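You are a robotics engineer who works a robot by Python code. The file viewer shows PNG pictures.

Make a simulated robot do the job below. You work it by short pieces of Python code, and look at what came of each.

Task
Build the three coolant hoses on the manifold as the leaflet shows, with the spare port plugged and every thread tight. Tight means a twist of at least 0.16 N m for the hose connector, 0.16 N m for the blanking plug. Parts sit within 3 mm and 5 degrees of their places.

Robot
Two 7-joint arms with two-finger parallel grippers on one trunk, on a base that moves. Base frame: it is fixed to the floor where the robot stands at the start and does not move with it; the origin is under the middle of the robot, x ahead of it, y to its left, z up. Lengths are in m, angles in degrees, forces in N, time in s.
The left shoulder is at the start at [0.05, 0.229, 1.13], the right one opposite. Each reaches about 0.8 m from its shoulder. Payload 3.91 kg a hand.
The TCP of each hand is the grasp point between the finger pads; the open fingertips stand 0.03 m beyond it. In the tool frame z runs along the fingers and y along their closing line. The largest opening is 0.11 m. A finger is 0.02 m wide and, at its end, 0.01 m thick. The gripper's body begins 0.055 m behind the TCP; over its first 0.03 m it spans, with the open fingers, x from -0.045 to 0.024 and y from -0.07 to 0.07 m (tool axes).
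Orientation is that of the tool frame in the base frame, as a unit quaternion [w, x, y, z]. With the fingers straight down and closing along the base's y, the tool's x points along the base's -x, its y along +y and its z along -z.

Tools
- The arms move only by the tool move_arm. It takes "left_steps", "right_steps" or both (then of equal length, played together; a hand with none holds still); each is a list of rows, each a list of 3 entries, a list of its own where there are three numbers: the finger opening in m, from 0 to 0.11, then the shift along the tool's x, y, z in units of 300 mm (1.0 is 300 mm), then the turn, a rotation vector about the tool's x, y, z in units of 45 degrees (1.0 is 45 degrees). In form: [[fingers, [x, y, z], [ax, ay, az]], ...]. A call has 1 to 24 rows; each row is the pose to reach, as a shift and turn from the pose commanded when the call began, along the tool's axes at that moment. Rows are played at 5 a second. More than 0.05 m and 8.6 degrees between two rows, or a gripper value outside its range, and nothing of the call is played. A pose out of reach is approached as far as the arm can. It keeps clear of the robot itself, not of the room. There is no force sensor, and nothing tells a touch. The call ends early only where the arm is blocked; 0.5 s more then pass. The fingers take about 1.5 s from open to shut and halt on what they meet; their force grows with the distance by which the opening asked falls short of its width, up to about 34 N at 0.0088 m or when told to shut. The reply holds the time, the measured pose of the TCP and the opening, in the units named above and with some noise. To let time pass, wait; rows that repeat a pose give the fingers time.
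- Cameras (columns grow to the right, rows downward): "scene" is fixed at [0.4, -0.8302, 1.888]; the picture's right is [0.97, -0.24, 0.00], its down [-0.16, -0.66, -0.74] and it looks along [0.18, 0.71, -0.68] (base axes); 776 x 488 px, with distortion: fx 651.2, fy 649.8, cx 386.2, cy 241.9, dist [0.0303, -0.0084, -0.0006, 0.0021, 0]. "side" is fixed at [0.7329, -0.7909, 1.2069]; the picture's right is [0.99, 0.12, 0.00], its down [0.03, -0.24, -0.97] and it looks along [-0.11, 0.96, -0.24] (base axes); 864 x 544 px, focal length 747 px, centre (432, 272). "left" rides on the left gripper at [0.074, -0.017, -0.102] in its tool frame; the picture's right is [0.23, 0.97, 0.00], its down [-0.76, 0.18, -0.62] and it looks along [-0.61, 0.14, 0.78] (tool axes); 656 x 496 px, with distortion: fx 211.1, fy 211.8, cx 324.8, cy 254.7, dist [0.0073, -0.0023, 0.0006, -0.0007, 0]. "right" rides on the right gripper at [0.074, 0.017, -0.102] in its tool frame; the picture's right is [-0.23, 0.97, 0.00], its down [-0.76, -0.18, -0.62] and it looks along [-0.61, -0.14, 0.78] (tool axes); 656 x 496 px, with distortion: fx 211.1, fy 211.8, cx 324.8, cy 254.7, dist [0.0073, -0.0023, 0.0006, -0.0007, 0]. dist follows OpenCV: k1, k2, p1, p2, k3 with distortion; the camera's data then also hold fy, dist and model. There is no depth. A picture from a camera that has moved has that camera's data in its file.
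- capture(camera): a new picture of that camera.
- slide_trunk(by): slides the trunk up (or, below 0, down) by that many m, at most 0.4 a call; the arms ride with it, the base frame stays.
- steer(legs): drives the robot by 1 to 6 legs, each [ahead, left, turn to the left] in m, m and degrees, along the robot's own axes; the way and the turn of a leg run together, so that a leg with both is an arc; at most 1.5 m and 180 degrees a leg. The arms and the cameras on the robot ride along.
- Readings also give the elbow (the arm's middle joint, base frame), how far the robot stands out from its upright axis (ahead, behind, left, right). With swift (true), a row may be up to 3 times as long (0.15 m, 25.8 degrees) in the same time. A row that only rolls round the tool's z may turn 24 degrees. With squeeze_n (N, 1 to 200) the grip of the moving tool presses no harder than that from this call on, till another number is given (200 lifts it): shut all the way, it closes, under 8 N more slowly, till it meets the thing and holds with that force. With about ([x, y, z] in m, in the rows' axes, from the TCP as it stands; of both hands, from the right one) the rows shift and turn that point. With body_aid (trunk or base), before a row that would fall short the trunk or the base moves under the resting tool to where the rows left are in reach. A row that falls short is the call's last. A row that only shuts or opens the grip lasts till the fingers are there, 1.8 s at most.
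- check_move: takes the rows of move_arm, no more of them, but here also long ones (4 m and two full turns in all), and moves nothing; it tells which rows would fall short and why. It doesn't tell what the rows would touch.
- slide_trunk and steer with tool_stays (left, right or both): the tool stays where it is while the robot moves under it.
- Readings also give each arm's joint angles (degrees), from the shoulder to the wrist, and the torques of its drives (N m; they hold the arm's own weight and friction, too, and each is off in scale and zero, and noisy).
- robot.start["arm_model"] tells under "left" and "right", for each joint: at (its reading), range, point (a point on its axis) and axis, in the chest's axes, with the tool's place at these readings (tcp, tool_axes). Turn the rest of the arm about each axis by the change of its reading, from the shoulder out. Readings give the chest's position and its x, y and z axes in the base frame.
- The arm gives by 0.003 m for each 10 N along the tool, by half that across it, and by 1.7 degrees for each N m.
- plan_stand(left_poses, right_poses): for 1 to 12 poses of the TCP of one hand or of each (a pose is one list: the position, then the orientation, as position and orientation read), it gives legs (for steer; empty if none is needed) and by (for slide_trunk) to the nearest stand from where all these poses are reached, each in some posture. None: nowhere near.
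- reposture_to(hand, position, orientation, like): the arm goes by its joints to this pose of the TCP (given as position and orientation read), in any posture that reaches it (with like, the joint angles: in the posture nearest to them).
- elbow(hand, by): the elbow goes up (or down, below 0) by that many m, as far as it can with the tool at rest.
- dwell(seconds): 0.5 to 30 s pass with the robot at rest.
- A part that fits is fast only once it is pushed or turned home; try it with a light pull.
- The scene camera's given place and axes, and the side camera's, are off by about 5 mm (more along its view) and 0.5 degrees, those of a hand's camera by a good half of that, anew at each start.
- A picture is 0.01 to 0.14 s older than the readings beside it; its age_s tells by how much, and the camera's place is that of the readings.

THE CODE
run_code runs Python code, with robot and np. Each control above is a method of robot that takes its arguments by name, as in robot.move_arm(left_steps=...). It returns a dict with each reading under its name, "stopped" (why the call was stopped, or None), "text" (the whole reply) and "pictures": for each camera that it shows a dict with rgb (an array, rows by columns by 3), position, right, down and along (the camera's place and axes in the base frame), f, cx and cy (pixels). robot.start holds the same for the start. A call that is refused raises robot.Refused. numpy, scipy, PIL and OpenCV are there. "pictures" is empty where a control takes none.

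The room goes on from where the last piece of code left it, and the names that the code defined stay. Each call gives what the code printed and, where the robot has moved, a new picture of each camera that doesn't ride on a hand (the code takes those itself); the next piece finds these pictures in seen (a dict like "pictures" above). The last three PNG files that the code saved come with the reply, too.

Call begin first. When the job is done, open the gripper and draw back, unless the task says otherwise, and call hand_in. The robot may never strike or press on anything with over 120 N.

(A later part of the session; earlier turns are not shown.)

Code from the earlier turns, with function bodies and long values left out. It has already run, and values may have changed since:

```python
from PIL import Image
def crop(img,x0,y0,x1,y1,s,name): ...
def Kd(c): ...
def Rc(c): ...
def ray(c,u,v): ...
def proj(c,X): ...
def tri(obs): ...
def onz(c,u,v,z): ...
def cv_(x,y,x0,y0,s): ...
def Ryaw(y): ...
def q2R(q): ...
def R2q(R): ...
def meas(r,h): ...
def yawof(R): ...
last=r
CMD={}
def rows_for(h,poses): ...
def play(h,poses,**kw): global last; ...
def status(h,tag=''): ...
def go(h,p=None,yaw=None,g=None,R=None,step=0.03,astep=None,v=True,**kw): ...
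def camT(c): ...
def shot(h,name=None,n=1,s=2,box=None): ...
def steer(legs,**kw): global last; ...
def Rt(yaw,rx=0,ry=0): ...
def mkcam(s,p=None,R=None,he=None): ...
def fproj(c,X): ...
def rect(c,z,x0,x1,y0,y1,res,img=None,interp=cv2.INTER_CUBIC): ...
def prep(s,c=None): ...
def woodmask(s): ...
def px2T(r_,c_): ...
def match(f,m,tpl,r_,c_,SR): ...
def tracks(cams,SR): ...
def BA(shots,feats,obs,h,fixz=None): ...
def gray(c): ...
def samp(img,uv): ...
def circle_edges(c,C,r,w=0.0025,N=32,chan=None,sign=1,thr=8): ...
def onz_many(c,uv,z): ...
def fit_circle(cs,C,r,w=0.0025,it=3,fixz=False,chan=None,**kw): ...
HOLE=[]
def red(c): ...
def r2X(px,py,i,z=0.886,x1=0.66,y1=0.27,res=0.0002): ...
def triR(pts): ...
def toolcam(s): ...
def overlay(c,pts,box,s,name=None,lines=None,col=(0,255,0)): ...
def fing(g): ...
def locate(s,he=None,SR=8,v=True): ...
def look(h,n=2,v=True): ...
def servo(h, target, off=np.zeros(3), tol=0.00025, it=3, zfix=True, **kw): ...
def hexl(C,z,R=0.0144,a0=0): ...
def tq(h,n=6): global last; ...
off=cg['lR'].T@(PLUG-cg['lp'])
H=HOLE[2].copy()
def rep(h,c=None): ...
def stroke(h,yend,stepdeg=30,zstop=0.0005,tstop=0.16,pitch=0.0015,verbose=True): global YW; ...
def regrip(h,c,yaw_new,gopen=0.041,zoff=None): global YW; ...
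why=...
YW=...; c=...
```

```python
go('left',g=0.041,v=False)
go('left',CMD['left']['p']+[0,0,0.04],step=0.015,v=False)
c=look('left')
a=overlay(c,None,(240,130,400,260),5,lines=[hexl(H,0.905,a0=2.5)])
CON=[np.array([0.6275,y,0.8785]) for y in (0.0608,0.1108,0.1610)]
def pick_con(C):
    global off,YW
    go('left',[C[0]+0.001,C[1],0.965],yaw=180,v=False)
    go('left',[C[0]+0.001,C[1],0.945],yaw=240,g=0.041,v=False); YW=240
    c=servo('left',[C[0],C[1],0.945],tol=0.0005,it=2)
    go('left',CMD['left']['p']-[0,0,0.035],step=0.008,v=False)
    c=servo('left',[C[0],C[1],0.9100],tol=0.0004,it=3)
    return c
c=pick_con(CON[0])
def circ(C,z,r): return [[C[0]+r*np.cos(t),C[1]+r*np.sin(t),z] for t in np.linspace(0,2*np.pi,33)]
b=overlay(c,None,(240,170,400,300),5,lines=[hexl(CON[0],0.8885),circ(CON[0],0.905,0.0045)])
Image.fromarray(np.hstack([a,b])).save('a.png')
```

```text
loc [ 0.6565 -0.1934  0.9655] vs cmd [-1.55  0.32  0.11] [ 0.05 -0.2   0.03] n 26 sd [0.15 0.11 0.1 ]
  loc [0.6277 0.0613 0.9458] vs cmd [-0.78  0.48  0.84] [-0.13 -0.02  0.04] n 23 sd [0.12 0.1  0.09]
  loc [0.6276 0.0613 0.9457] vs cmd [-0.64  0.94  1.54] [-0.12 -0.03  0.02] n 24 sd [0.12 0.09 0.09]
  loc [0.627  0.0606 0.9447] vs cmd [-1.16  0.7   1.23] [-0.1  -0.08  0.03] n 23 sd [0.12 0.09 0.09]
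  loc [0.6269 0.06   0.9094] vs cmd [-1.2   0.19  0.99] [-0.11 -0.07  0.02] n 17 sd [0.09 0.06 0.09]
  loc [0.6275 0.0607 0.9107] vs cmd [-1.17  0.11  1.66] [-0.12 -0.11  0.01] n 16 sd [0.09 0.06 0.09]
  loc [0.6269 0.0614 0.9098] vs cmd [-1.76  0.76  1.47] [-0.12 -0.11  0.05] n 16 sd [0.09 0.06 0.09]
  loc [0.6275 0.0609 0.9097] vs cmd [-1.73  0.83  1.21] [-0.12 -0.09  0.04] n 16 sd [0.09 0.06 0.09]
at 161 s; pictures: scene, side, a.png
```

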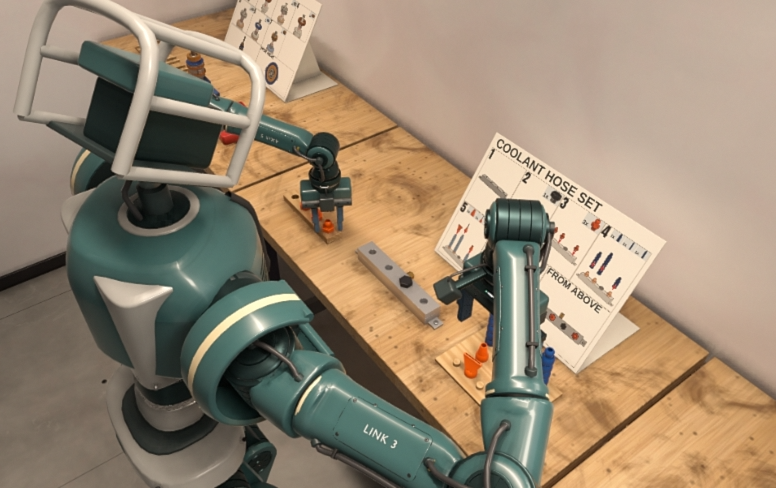

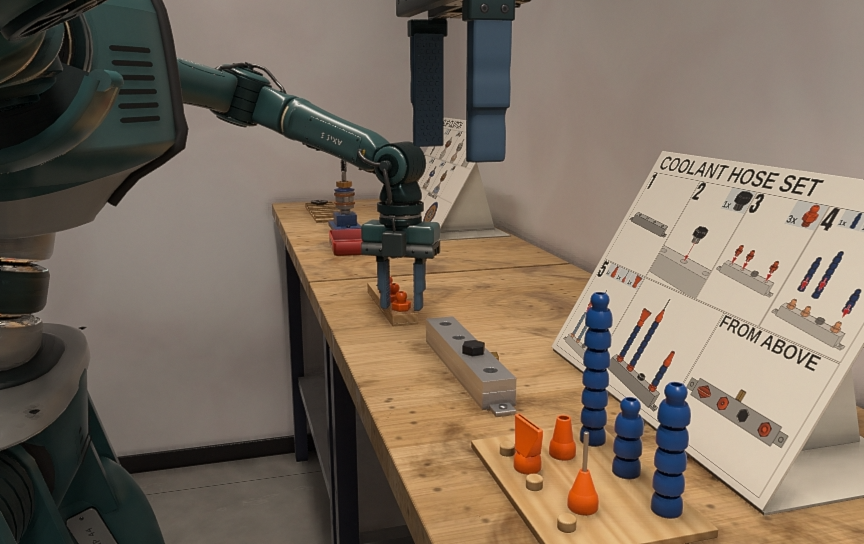

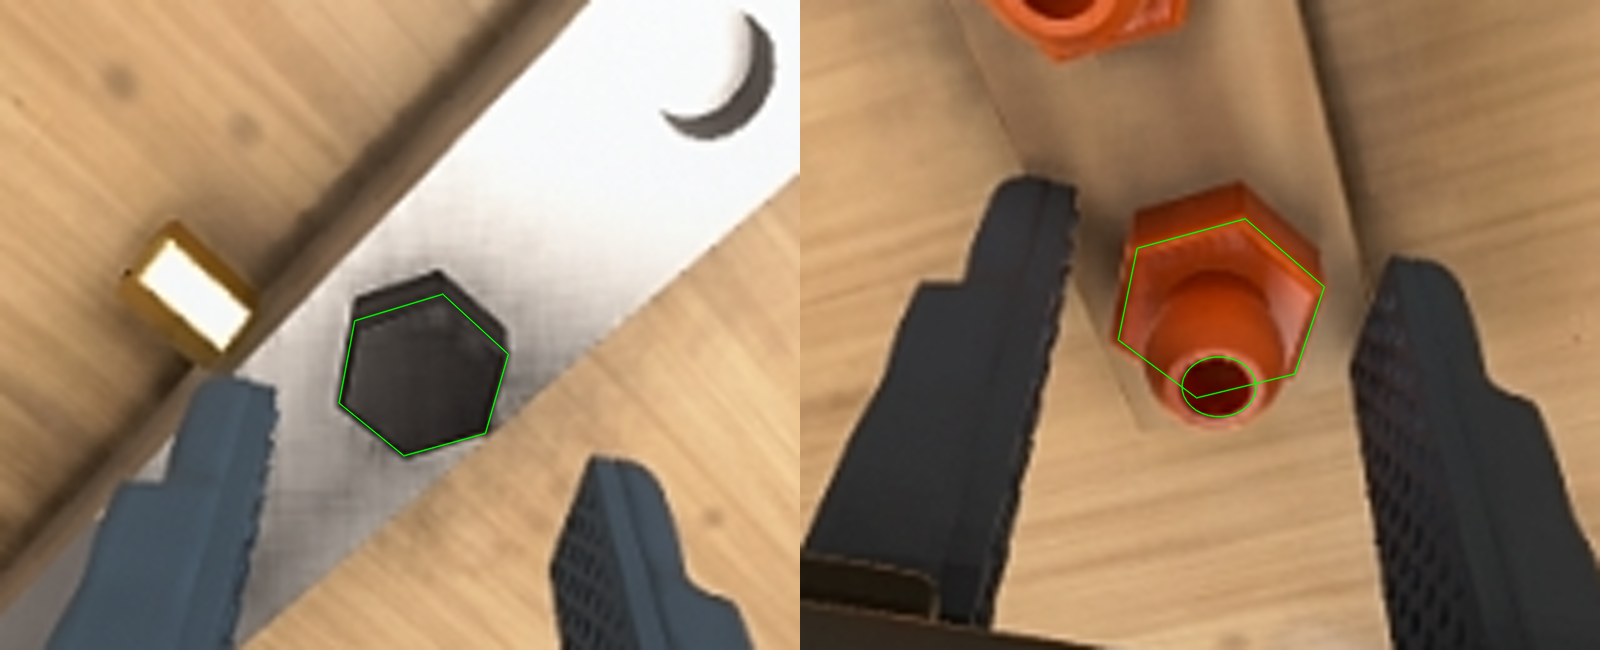

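```python
def grip_lift(C):
    global off
    go('left',g=0.0,v=False); cg=look('left')
    off=cg['lR'].T@(C-cg['lp']); print('off',off,'g',last['left_opening'])
    go('left',CMD['left']['p']+[0,0,0.02],step=0.005,v=False)
    go('left',CMD['left']['p']+[0,0,0.048],step=0.015,v=False)
    c=look('left'); Ct=c['lp']+c['lR']@off
    return overlay(c,None,(260,180,400,290),5,lines=[hexl(Ct,Ct[2]+0.010),circ(Ct,Ct[2]+0.0265,0.0045)])
def insert(i):
    global H
    H=HOLE[i].copy(); H[2]=0.894
    go('left',[H[0]+0.0012,H[1],0.978],yaw=240,v=False)
    go('left',[H[0]+0.0012,H[1],0.943],step=0.01,v=False)
    c=servo('left',H+[0,0,0.015],off,tol=0.0003)
    for k in range(8):
        e=(H-(c['lp']+c['lR']@off)); 
        go('left',CMD['left']['p']+[0.5*e[0],0.5*e[1],-0.002],v=False)
        lag0=(c['lp']-c['cp'])[2] if k==0 else lag0
        c=rep('left')
        if (c['lp']-c['cp'])[2]-lag0>0.0016: break
    Ct=c['lp']+c['lR']@off
    return c,overlay(c,None,(260,180,400,290),5,lines=[hexl(Ct,Ct[2]+0.010),circ(Ct,Ct[2]+0.0265,0.0045)])
a=grip_lift(CON[0])
c,b=insert(3)
Image.fromarray(np.hstack([a,b])).save('a.png')
s=shot('side','b.png',n=3,s=8,box=(430,300,530,400))
```

```text
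loc [0.6277 0.0609 0.9098] vs cmd [-1.54  0.81  1.25] [-0.12 -0.09  0.04] n 18 sd [0.09 0.06 0.09]
off [-0.0001 -0.0002  0.0313] g 0.0286
  loc [0.6277 0.0609 0.9781] vs cmd [-1.53  0.82  1.58] [-0.14 -0.06  0.07] n 25 sd [0.15 0.13 0.11]
  loc [ 0.6567 -0.2543  0.9443] vs cmd [-1.49 -0.19  1.31] [-0.04 -0.12  0.  ] n 27 sd [0.12 0.11 0.08]
  loc [ 0.6569 -0.2542  0.9398] vs cmd [-1.83 -0.36  0.82] [-0.01 -0.12  0.05] n 27 sd [0.12 0.11 0.08]
  loc [ 0.6584 -0.254   0.9406] vs cmd [-0.63 -0.3   1.1 ] [-0.06 -0.1   0.06] n 24 sd [0.12 0.11 0.09]
  loc [ 0.6561 -0.2545  0.9401] vs cmd [-1.77 -0.78  0.94] [-0.05 -0.15  0.03] n 27 sd [0.12 0.11 0.08]
  yaw 240 part-H [-0.57  0.72 12.63] lag [-1.8  0.2  0.7] rot [-0.02 -0.09  0.07] n 26 g 0.0286 tq [14.32, -0.16, 5.46, 1.58, -0.05, -0.27, 0.02] j7 129.3
  yaw 240 part-H [-0.23 -0.91 11.1 ] lag [-1.7 -1.1  1.2] rot [-0.04 -0.09  0.04] n 26 g 0.0286 tq [14.26, -0.24, 4.93, 1.63, -0.02, -0.22, -0.02] j7 129.2
  yaw 240 part-H [0.25 0.77 8.65] lag [-1.3  0.1  0.8] rot [-0.05 -0.1   0.06] n 25 g 0.0286 tq [14.48, -0.38, 4.73, 1.53, 0.04, -0.22, -0.03] j7 129.0
  yaw 240 part-H [-0.05  0.32  6.55] lag [-1.5  0.1  0.7] rot [-0.06 -0.1   0.01] n 25 g 0.0286 tq [14.59, 0.26, 5.04, 1.26, 0.06, -0.23, -0.07] j7 129.0
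  yaw 240 part-H [-0.4   0.27  4.94] lag [-1.9  0.2  1. ] rot [-0.06 -0.1   0.05] n 25 g 0.0286 tq [14.68, -0.16, 4.72, 1.2, -0.3, -0.43, 0.01] j7 129.1
  yaw 240 part-H [-0.38  0.26  4.89] lag [-2.1  0.3  3. ] rot [-0.06 -0.1   0.06] n 25 g 0.0286 tq [13.27, -0.63, 4.21, 0.3, -0.31, -0.66, -0.09] j7 128.9
at 173 s; pictures: scene, side, a.png, b.png
```

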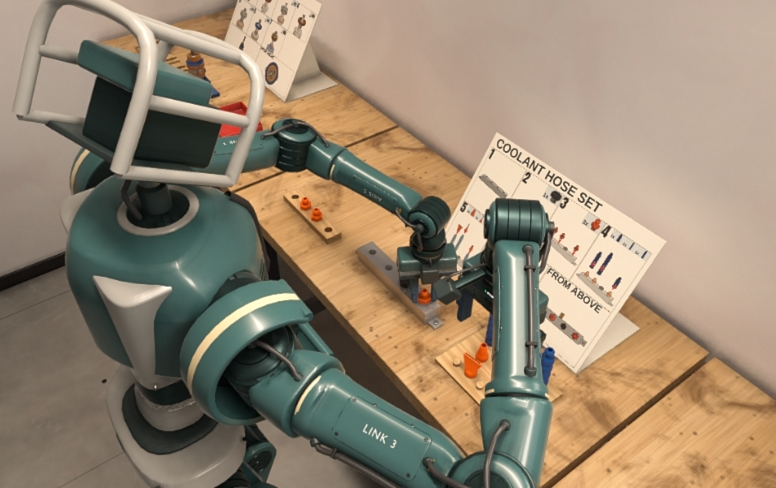

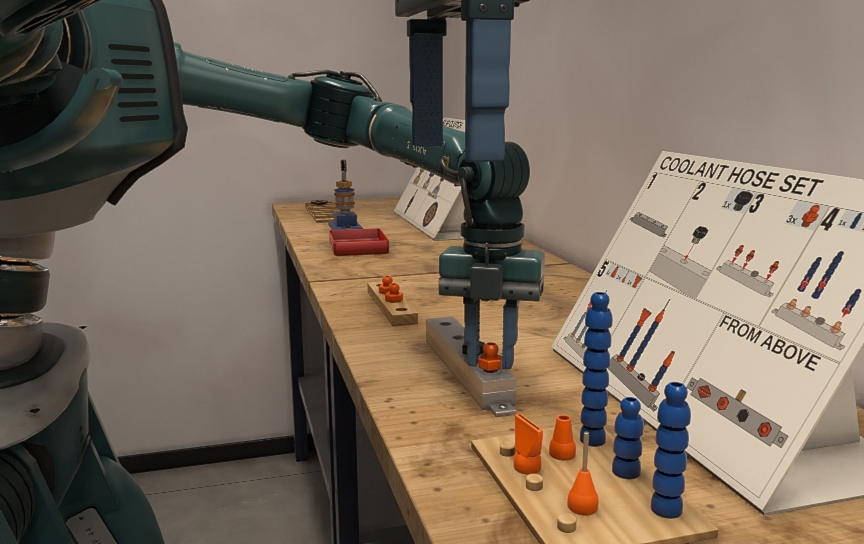

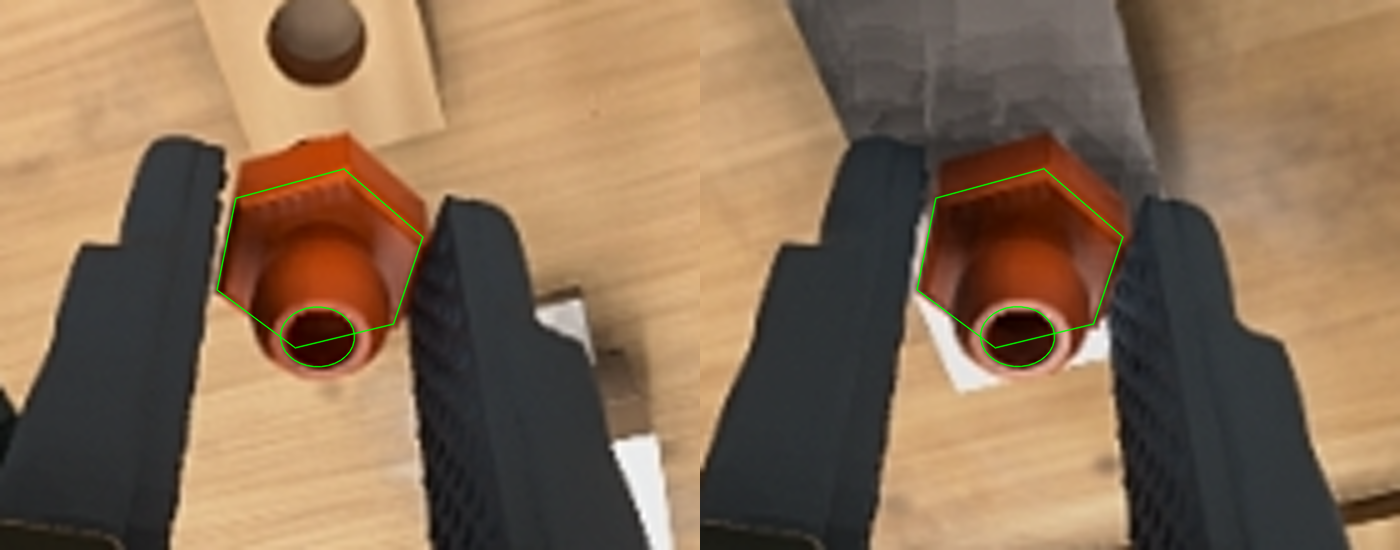

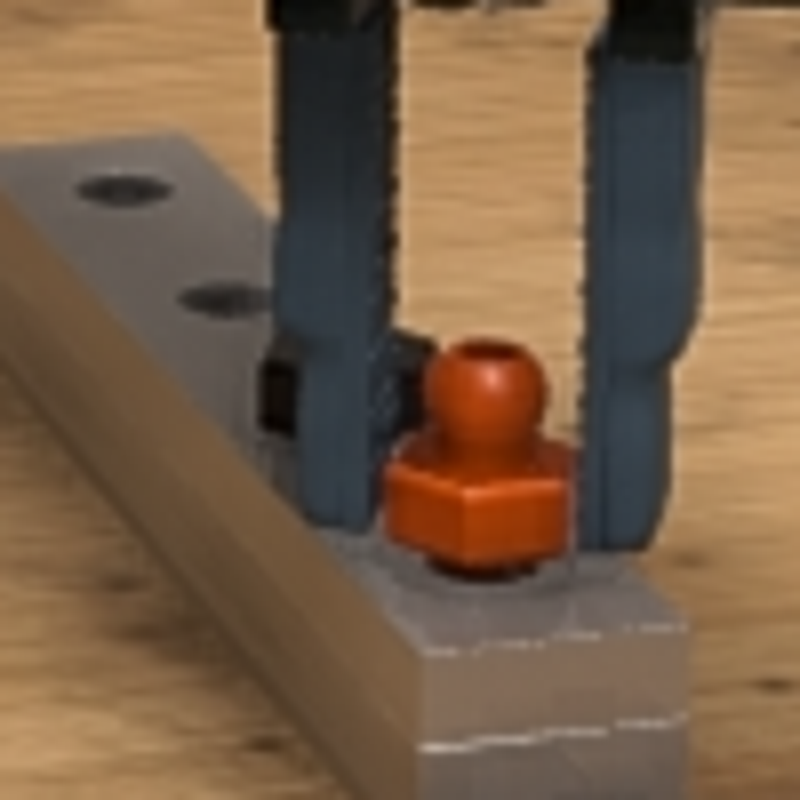

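```python
off[:2]=[0,0.0002]
go('left',CMD['left']['p']+[-0.0005,0,0.0005],v=False)
YW=240
c,why=stroke('left',0,stepdeg=60); print(why)
z1=(c['lp']+c['lR']@off-H)[2]
if why=='end' and z1<0.0042:
  for k in range(3):
    c=regrip('left',c,240,zoff=0.0316)
    go('left',CMD['left']['p']-[0,0,0.0005],v=False)
    c,why=stroke('left',0,stepdeg=60 if k<2 else 30); print(why)
    if why!='end': break
s=shot('side','b.png',n=3,s=8,box=(430,300,530,400))
overlay(c,None,(260,180,400,290),6,'a.png');
```

```text
yaw 180 part-H [0.06 0.22 4.62] lag [-1.3  0.5  2.5] rot [-0.15  0.11  0.31] n 22 g 0.0286 tq [14.21, -0.42, 3.71, 0.88, -0.35, -0.82, -0.07] j7 69.2
  yaw 120 part-H [-0.07  0.06  4.66] lag [-1.2  0.3  2.8] rot [-0.14  0.12  0.52] n 19 g 0.0286 tq [14.28, -0.13, 4.32, 0.62, -0.13, -0.6, -0.09] j7 9.5
  yaw 60 part-H [-0.    0.32  3.96] lag [-1.2  0.2  2.3] rot [ 0.07 -0.01  0.11] n 16 g 0.0286 tq [13.58, -1.57, 4.47, 1.77, 0.45, -0.59, -0.08] j7 -50.8
  yaw 360 part-H [0.14 0.29 3.67] lag [-1.3  0.   2.3] rot [ 0.12 -0.09  0.23] n 34 g 0.0286 tq [13.65, -1.52, 4.33, 1.82, 0.53, -0.51, 0.0] j7 -110.5
end
regrip off [-0.0001  0.0003  0.0305] g 0.0284
  yaw 180 part-H [-0.08  0.16  3.44] lag [-1.6  0.   0.3] rot [0.07 0.07 0.05] n 21 g 0.0284 tq [15.34, -0.26, 4.75, 1.11, -0.05, -0.26, -0.01] j7 69.3
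  yaw 120 part-H [-0.14  0.2   3.34] lag [-1.6 -0.1  0.5] rot [-0.02 -0.14 -0.1 ] n 17 g 0.0284 tq [15.9, -1.31, 5.83, 1.8, 0.46, -0.44, -0.07] j7 9.6
  yaw 60 part-H [-0.07  0.44  2.77] lag [-1.7 -0.2  0.2] rot [-0.06 -0.18 -0.19] n 15 g 0.0284 tq [17.21, 0.5, 7.18, 1.2, 0.13, -0.14, 0.05] j7 -50.4
  yaw 360 part-H [0.3  0.34 2.51] lag [-1.5 -0.3  0.2] rot [-0.07  0.1   0.04] n 33 g 0.0284 tq [18.54, 0.53, 7.4, 0.73, -0.35, -0.78, -0.05] j7 -110.5
end
regrip off [-0.0016  0.0003  0.0305] g 0.0283
  yaw 180 part-H [-0.12  0.1   2.23] lag [-0.8 -0.5  1. ] rot [ 0.06 -0.   -0.16] n 21 g 0.0283 tq [14.24, -1.43, 5.0, 2.06, 0.73, -0.12, -0.09] j7 69.0
  yaw 120 part-H [-0.11  0.12  2.14] lag [-1.4 -2.   1.1] rot [ 0.04 -0.09 -0.02] n 16 g 0.0283 tq [15.19, 1.19, 4.6, 1.28, 0.21, 0.18, -0.05] j7 9.3
  yaw 60 part-H [0.02 0.33 1.78] lag [-2.9 -2.   1. ] rot [-0.1  -0.09 -0.07] n 15 g 0.0283 tq [15.34, 1.78, 4.34, 1.2, -0.01, 0.32, -0.06] j7 -50.4
  yaw 360 part-H [0.22 0.3  1.43] lag [-3.5 -0.7  0.9] rot [-0.11  0.18 -0.27] n 33 g 0.0283 tq [16.29, 1.74, 5.43, -0.01, -0.58, -0.56, -0.05] j7 -110.7
end
regrip off [0.0002 0.0003 0.0311] g 0.0287
  yaw 210 part-H [-0.06  0.01  1.25] lag [-2.5 -0.   1.6] rot [ 0.12 -0.11 -0.07] n 20 g 0.0287 tq [15.38, -0.25, 4.91, 1.28, -0.33, -0.96, -0.03] j7 99.2
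  yaw 180 part-H [-0.09  0.09  1.18] lag [-2.4  0.2  1.6] rot [ 0.02 -0.04 -0.27] n 21 g 0.0287 tq [14.68, 0.12, 5.03, 1.22, -0.33, -0.98, -0.04] j7 69.2
  yaw 150 part-H [-0.05  0.12  0.91] lag [-2.2  0.3  1.5] rot [ 0.   -0.06 -0.17] n 18 g 0.0287 tq [14.59, -0.64, 4.81, 0.64, -0.19, -0.61, -0.06] j7 39.2
  yaw 120 part-H [-0.09  0.1   1.18] lag [-2.   0.3  1.9] rot [-0.01  0.04  0.13] n 17 g 0.0287 tq [15.09, -0.63, 5.3, 0.82, 0.0, -1.04, -0.03] j7 9.5
  yaw 90 part-H [-0.16  0.41  0.83] lag [-2.   0.5  1.6] rot [-0.09 -0.04  0.05] n 16 g 0.0287 tq [14.59, -0.48, 4.52, 0.69, -0.22, -0.77, -0.03] j7 -20.8
  yaw 60 part-H [-0.06  0.38  0.66] lag [-1.9  0.2  1.6] rot [ 0.09 -0.09  0.08] n 16 g 0.0287 tq [15.05, -1.69, 5.43, 0.77, 0.19, -0.83, -0.01] j7 -50.7
  yaw 30 part-H [0.09 0.38 0.37] lag [-1.7  0.   1.4] rot [ 0.13 -0.04  0.21] n 25 g 0.0287 tq [14.99, -1.21, 5.78, 0.88, 0.12, -0.87, -0.04] j7 -80.6
near
at 220 s; pictures: scene, side, b.png, a.png
```

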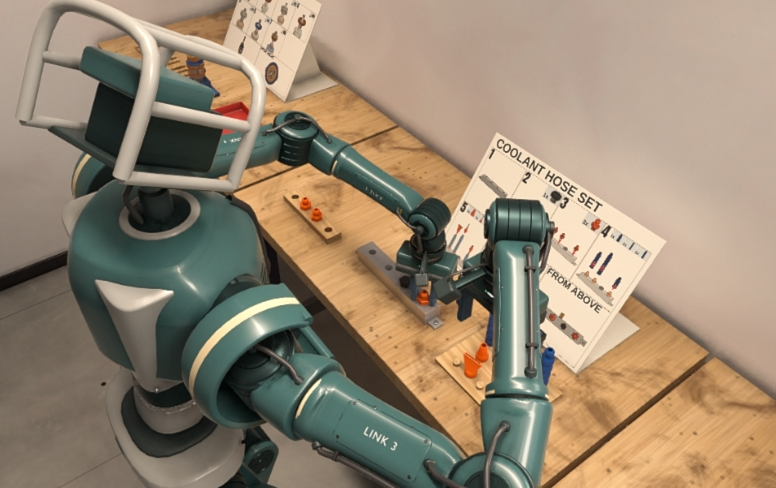

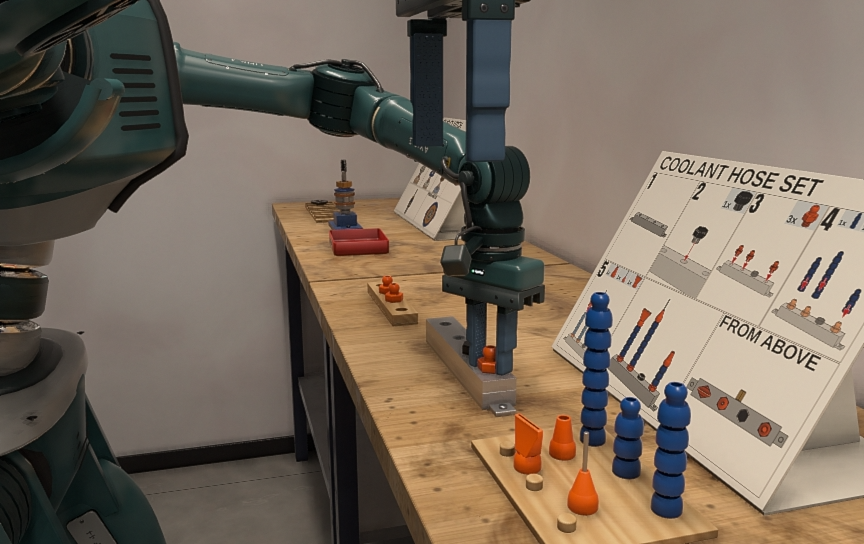

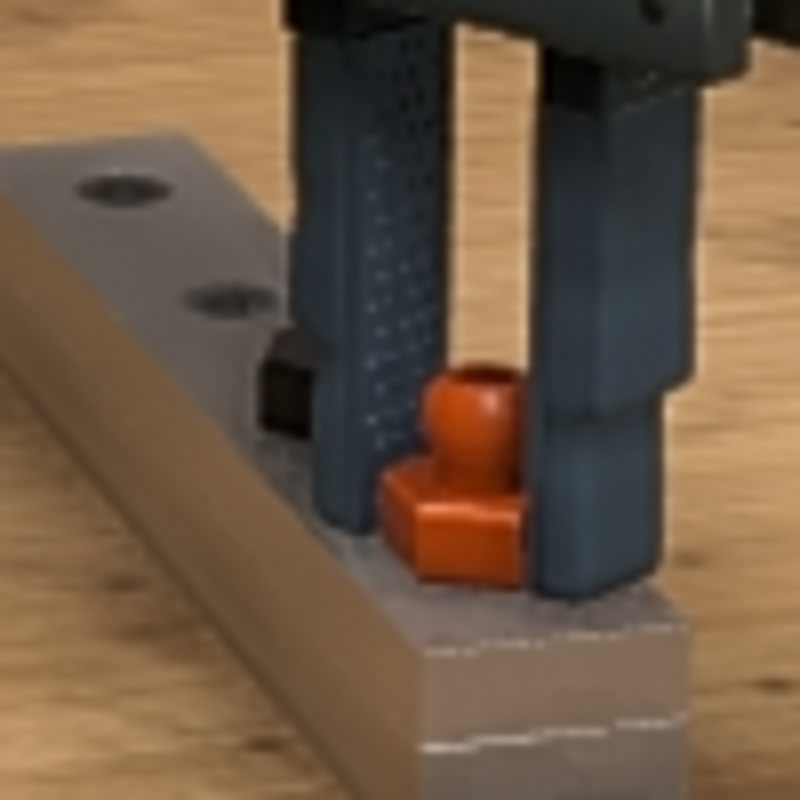

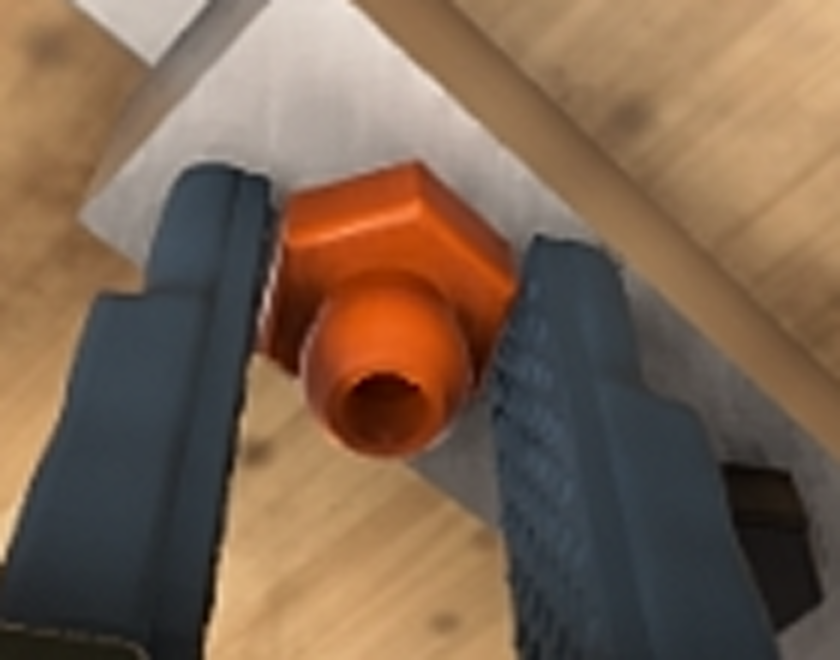

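```python
def regrip(h,c,yaw_new,gopen=0.041,zoff=None):
    global YW
    z=c['lp'][2]; zpart=z-off[2]
    p=CMD[h]['p'].copy(); p[2]=z-0.0005
    go(h,p,v=False)
    go(h,g=gopen,v=False)
    zt=z if zoff is None else zpart+zoff
    p=np.array([H[0]+0.0013,H[1],zt-0.0007])
    y0=YW
    n=max(1,int(np.ceil(abs(yaw_new-y0)/120)))
    for i in range(1,n+1): go(h,p,yaw=y0+(yaw_new-y0)*i/n,astep=20,v=False)
    for i in range(5):
        c=look(h,v=False); e=np.array([H[0],H[1],zt])-c['lp']
        if np.abs(e).max()<0.0006: break
        go(h,CMD[h]['p']+0.6*e,v=False)
    go(h,g=0.0,v=False)
    c=look(h,v=False)
    off[2]=c['lp'][2]-zpart; off[:2]=(c['lR'].T@(np.array([H[0],H[1],zpart])-c['lp']))[:2]; YW=yaw_new
    print('regrip off',off,'g',last[h+'_opening'])
    return c
def tighten(h='left',target=0.27,maxn=14):
    global YW
    for k in range(maxn):
        YW-=3
        go(h,yaw=YW,v=False); t1=last[h+'_joint torques'][6]; c=rep(h)
        ts=[float(tq(h,1)[6]) for i in range(3)]; print('   tq7',t1,ts)
        if -np.mean(ts)>target or t1<-0.45: break
    return c
c,why=stroke('left',0,stepdeg=10,zstop=-1,tstop=0.15); print(why)
if why=='end':
    c=regrip('left',c,240,zoff=0.032)
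    c,why=stroke('left',180,stepdeg=15,zstop=-1,tstop=0.15); print(why)
if why=='end':
    c,why=stroke('left',0,stepdeg=8,zstop=-1,tstop=0.15); print(why)
if why=='torque': c=tighten()
s=shot('side','b.png',n=3,s=8,box=(430,300,530,400))
overlay(c,None,(260,180,400,290),6,'a.png');
```

```text
yaw 20 part-H [0.1  0.39 0.45] lag [-1.8 -0.   1.5] rot [ 0.06 -0.13 -0.21] n 36 g 0.0287 tq [14.69, -1.4, 5.47, 2.16, 0.41, -0.54, -0.06] j7 -90.7
  yaw 10 part-H [0.13 0.34 0.43] lag [-1.8 -0.1  1.6] rot [ 0.03 -0.13  0.23] n 32 g 0.0287 tq [15.04, -0.2, 4.91, 1.5, 0.3, -0.41, -0.05] j7 -100.4
  yaw 360 part-H [0.21 0.36 0.36] lag [-1.7 -0.1  1.5] rot [-0.01 -0.08  0.12] n 34 g 0.0287 tq [15.27, -0.28, 4.98, 0.85, 0.19, -0.26, -0.06] j7 -110.5
end
regrip off [-0.0002  0.0002  0.0323] g 0.0285
  yaw 225 part-H [-0.06  0.1   0.29] lag [-2.  -0.2  1.2] rot [ 0.07 -0.06 -0.08] n 24 g 0.0285 tq [15.28, -0.17, 5.14, 1.24, 0.1, -0.24, -0.07] j7 114.3
  yaw 210 part-H [-0.03  0.13  0.28] lag [-1.9 -0.2  1.2] rot [ 0.1  -0.07 -0.14] n 21 g 0.0285 tq [15.52, 0.02, 4.94, 1.11, 0.05, -0.26, -0.04] j7 99.3
  yaw 195 part-H [-0.04  0.24  0.11] lag [-1.9 -0.1  1.1] rot [ 0.05 -0.13 -0.03] n 18 g 0.0285 tq [15.23, -0.07, 4.88, 1.4, 0.04, -0.24, -0.03] j7 84.6
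  yaw 180 part-H [-0.07  0.16  0.11] lag [-1.8 -0.2  1.2] rot [ 0.04 -0.15 -0.17] n 21 g 0.0285 tq [15.62, -0.02, 5.07, 1.28, 0.04, -0.28, -0.07] j7 69.4
end
  yaw 172 part-H [-0.06  0.11  0.08] lag [-1.8 -0.3  1.2] rot [ 0.04 -0.16  0.22] n 23 g 0.0285 tq [15.3, 0.47, 4.72, 0.95, 0.01, -0.28, -0.08] j7 61.8
  yaw 164 part-H [-0.14  0.16 -0.12] lag [-1.9 -0.3  1. ] rot [ 0.   -0.26  0.14] n 19 g 0.0285 tq [15.19, -0.35, 5.34, 1.4, 0.03, -0.26, -0.04] j7 53.7
  yaw 156 part-H [-0.08  0.16 -0.1 ] lag [-1.8 -0.3  1. ] rot [-0.02 -0.21  0.16] n 19 g 0.0285 tq [15.91, -0.44, 5.03, 1.1, 0.09, -0.33, -0.09] j7 45.7
  yaw 148 part-H [ 0.06  0.17 -0.24] lag [-1.6 -0.3  0.9] rot [ 0.01 -0.12  0.17] n 18 g 0.0285 tq [15.05, 0.36, 5.01, 1.13, -0.06, -0.21, -0.12] j7 37.8
  yaw 140 part-H [-0.09  0.24 -0.26] lag [-1.8 -0.3  1. ] rot [-0.04 -0.15  0.02] n 21 g 0.0285 tq [15.28, -0.06, 4.97, 1.27, 0.01, -0.26, -0.18] j7 29.6
torque
  yaw 137 part-H [-0.2   0.26 -0.26] lag [-1.9 -0.3  1. ] rot [-0.08 -0.23  0.67] n 23 g 0.0285 tq [15.18, -0.12, 4.71, 1.06, 0.03, -0.3, -0.23] j7 27.2
   tq7 -0.23 [-0.15, -0.16, -0.09]
  yaw 134 part-H [-0.05  0.19 -0.14] lag [-1.7 -0.3  1.1] rot [-0.08 -0.13  0.61] n 24 g 0.0285 tq [15.26, 0.04, 4.46, 1.18, 0.03, -0.29, -0.26] j7 24.2
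   tq7 -0.26 [-0.26, -0.23, -0.15]
  yaw 131 part-H [ 0.04  0.18 -0.27] lag [-1.6 -0.4  1. ] rot [-0.02 -0.06  0.46] n 23 g 0.0285 tq [15.15, -0.44, 4.91, 0.94, -0.01, -0.22, -0.29] j7 20.9
   tq7 -0.29 [-0.25, -0.18, -0.19]
  yaw 128 part-H [-0.03  0.15 -0.03] lag [-1.7 -0.4  1.2] rot [-0.1  -0.08  0.72] n 22 g 0.0285 tq [14.83, 0.24, 4.97, 1.27, -0.06, -0.23, -0.32] j7 18.3
   tq7 -0.32 [-0.29, -0.28, -0.3]
at 242 s; pictures: scene, side, b.png, a.png
```

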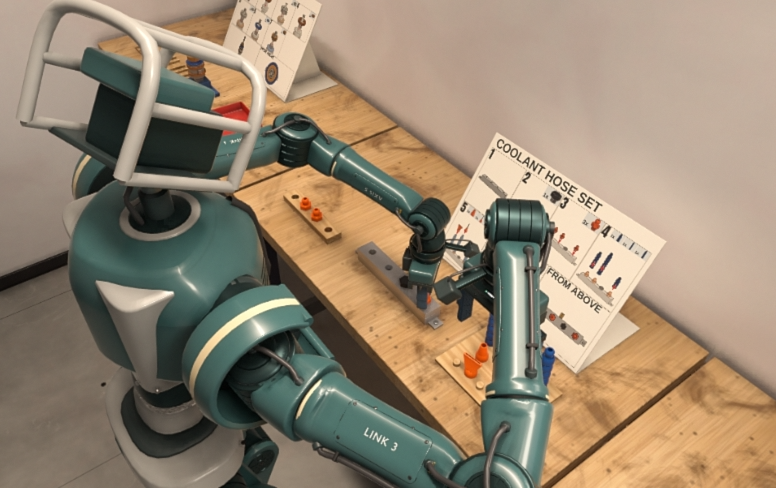

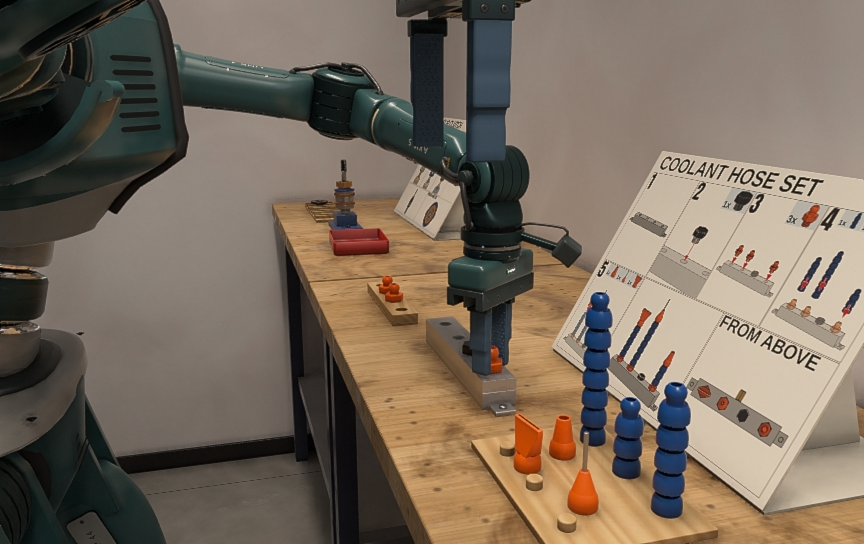

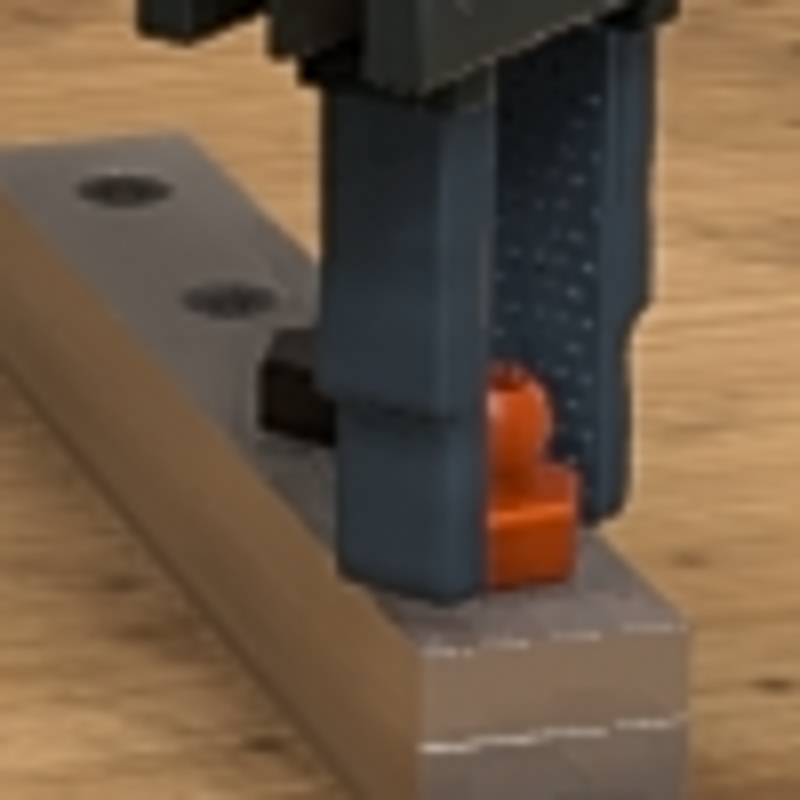

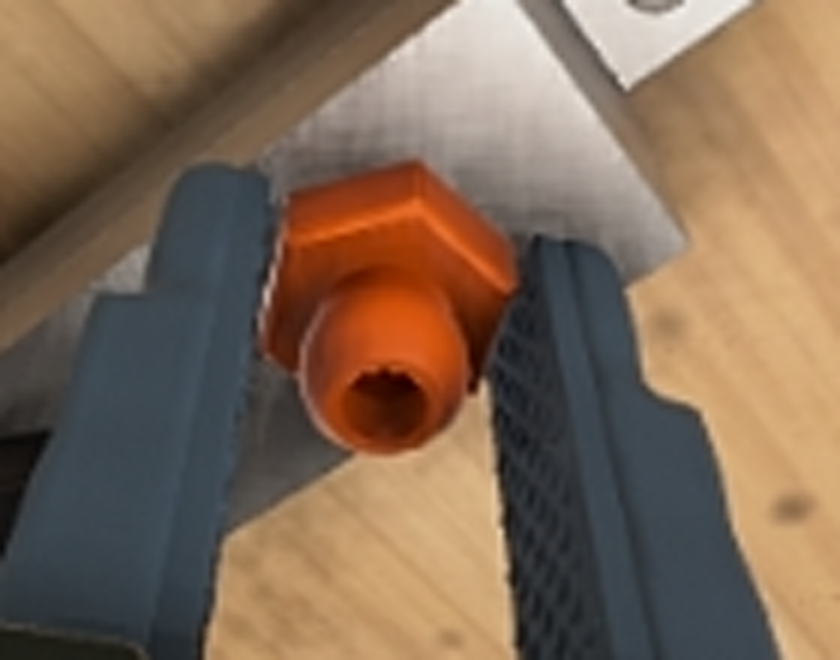

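```python
c=tighten(target=0.5,maxn=2)
def release_up():
    go('left',g=0.041,v=False)
    go('left',CMD['left']['p']+[0,0,0.052],step=0.015,v=False)
    c=look('left')
    return overlay(c,None,(240,130,400,260),5,lines=[hexl(H,0.904,a0=2.5),circ(H,0.9205,0.0045)])
a0=release_up()
def pick_con(C):
    global off,YW
    go('left',[C[0]+0.001,C[1],0.975],yaw=180,v=False)
    go('left',[C[0]+0.001,C[1],0.945],yaw=240,g=0.041,v=False); YW=240
    c=servo('left',[C[0],C[1],0.945],tol=0.0008,it=2)
    go('left',CMD['left']['p']-[0,0,0.035],step=0.008,v=False)
    c=servo('left',[C[0],C[1],0.9100],tol=0.0005,it=4)
    return c
def servo(h,target,off=np.zeros(3),tol=0.00025,it=3,zfix=True,gain=0.7,**kw):
    for i in range(it):
        c=look(h); e=np.array(target)-(c['lp']+c['lR']@off)
        if not zfix: e[2]=0
        if np.abs(e).max()<tol: return c
        go(h,CMD[h]['p']+e*(1 if np.abs(e).max()>0.002 else gain),v=False,**kw)
    return look(h)
c=pick_con(CON[1])
a=grip_lift(CON[1]); off[1]=0.0002
c,b=insert(1)
Image.fromarray(np.hstack([a,b])).save('a.png');Image.fromarray(a0).save('c.png')
s=shot('side','b.png',n=3,s=8,box=(420,290,520,390))
```

```text
yaw 125 part-H [-0.03  0.13 -0.04] lag [-1.6 -0.5  1.2] rot [-0.08 -0.06  0.61] n 20 g 0.0285 tq [15.11, -0.09, 4.98, 1.38, -0.05, -0.27, -0.29] j7 15.2
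   tq7 -0.29 [-0.34, -0.27, -0.22]
  yaw 122 part-H [-0.06  0.12  0.01] lag [-1.7 -0.5  1.2] rot [-0.12 -0.09  0.59] n 20 g 0.0285 tq [15.02, 0.18, 5.0, 1.33, -0.08, -0.3, -0.34] j7 12.1
   tq7 -0.34 [-0.29, -0.28, -0.34]
  loc [ 0.6575 -0.2544  0.9788] vs cmd [-1.42 -0.94  1.72] [-0.21 -0.22 -0.04] n 30 sd [0.14 0.13 0.13]
  loc [0.6267 0.111  0.9461] vs cmd [-1.81  0.21  1.06] [0.   0.34 0.06] n 31 sd [0.11 0.08 0.09]
  loc [0.6277 0.1105 0.9458] vs cmd [-1.35 -0.12  1.51] [-0.    0.32 -0.03] n 30 sd [0.11 0.08 0.09]
  loc [0.6266 0.1114 0.9108] vs cmd [-2.45  0.7   1.52] [ 0.02  0.26 -0.01] n 26 sd [0.08 0.05 0.07]
  loc [0.6273 0.1109 0.9104] vs cmd [-2.38  0.65  1.67] [ 0.03  0.24 -0.05] n 26 sd [0.08 0.05 0.07]
  loc [0.6283 0.1103 0.9103] vs cmd [-1.4   0.02  1.63] [ 0.02  0.27 -0.03] n 26 sd [0.08 0.05 0.07]
off [ 0.0001 -0.0008  0.0318] g 0.0286
  loc [0.6286 0.1102 0.9777] vs cmd [-1.07 -0.06  1.02] [ 0.01  0.21 -0.04] n 38 sd [0.14 0.11 0.09]
  loc [ 0.6562 -0.1336  0.9437] vs cmd [-2.13  0.41  0.66] [-0.04 -0.14  0.  ] n 16 sd [0.14 0.12 0.12]
  loc [ 0.6572 -0.1342  0.9412] vs cmd [-1.77  0.21  1.01] [-0.08 -0.12 -0.03] n 16 sd [0.14 0.12 0.12]
  loc [ 0.6571 -0.1342  0.9411] vs cmd [-1.62  0.05  1.21] [-0.08 -0.13  0.01] n 16 sd [0.14 0.12 0.12]
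  yaw 240 part-H [ 0.27 -0.31 13.22] lag [-1.5 -0.2  1.1] rot [-0.08 -0.13  0.  ] n 16 g 0.0286 tq [13.99, 0.33, 5.66, 1.34, -0.06, -0.27, -0.07] j7 124.4
  yaw 240 part-H [-0.52  0.22 11.21] lag [-2.1  0.2  1.1] rot [-0.06 -0.12 -0.  ] n 16 g 0.0286 tq [14.13, 0.8, 5.33, 1.07, 0.06, -0.3, -0.01] j7 124.5
  yaw 240 part-H [ 0.25 -0.36  9.  ] lag [-1.6 -0.2  0.9] rot [-0.09 -0.14 -0.04] n 16 g 0.0286 tq [14.22, 0.5, 5.08, 1.29, -0.03, -0.25, -0.02] j7 124.3
  yaw 240 part-H [ 0.27 -0.33  6.88] lag [-1.5 -0.4  0.8] rot [-0.04 -0.12 -0.02] n 16 g 0.0286 tq [14.02, 0.41, 5.21, 0.87, 0.04, -0.21, -0.02] j7 124.3
  yaw 240 part-H [-0.2   0.02  5.9 ] lag [-1.8 -0.2  1.8] rot [-0.05 -0.15 -0.02] n 16 g 0.0286 tq [13.95, 0.89, 5.14, 1.6, 0.09, -0.1, -0.02] j7 124.4
  yaw 240 part-H [ 0.07 -0.21  4.81] lag [-1.6 -0.5  2.7] rot [-0.04 -0.12 -0.02] n 15 g 0.0286 tq [12.74, 1.21, 4.51, 1.23, 0.09, -0.16, 0.02] j7 124.3
  yaw 240 part-H [ 0.12 -0.22  4.83] lag [-1.6 -0.6  4.7] rot [-0.03 -0.13 -0.03] n 15 g 0.0286 tq [11.02, 0.25, 3.71, 0.88, -0.04, -0.43, -0.04] j7 124.2
at 266 s; pictures: scene, side, a.png, c.png, b.png
```

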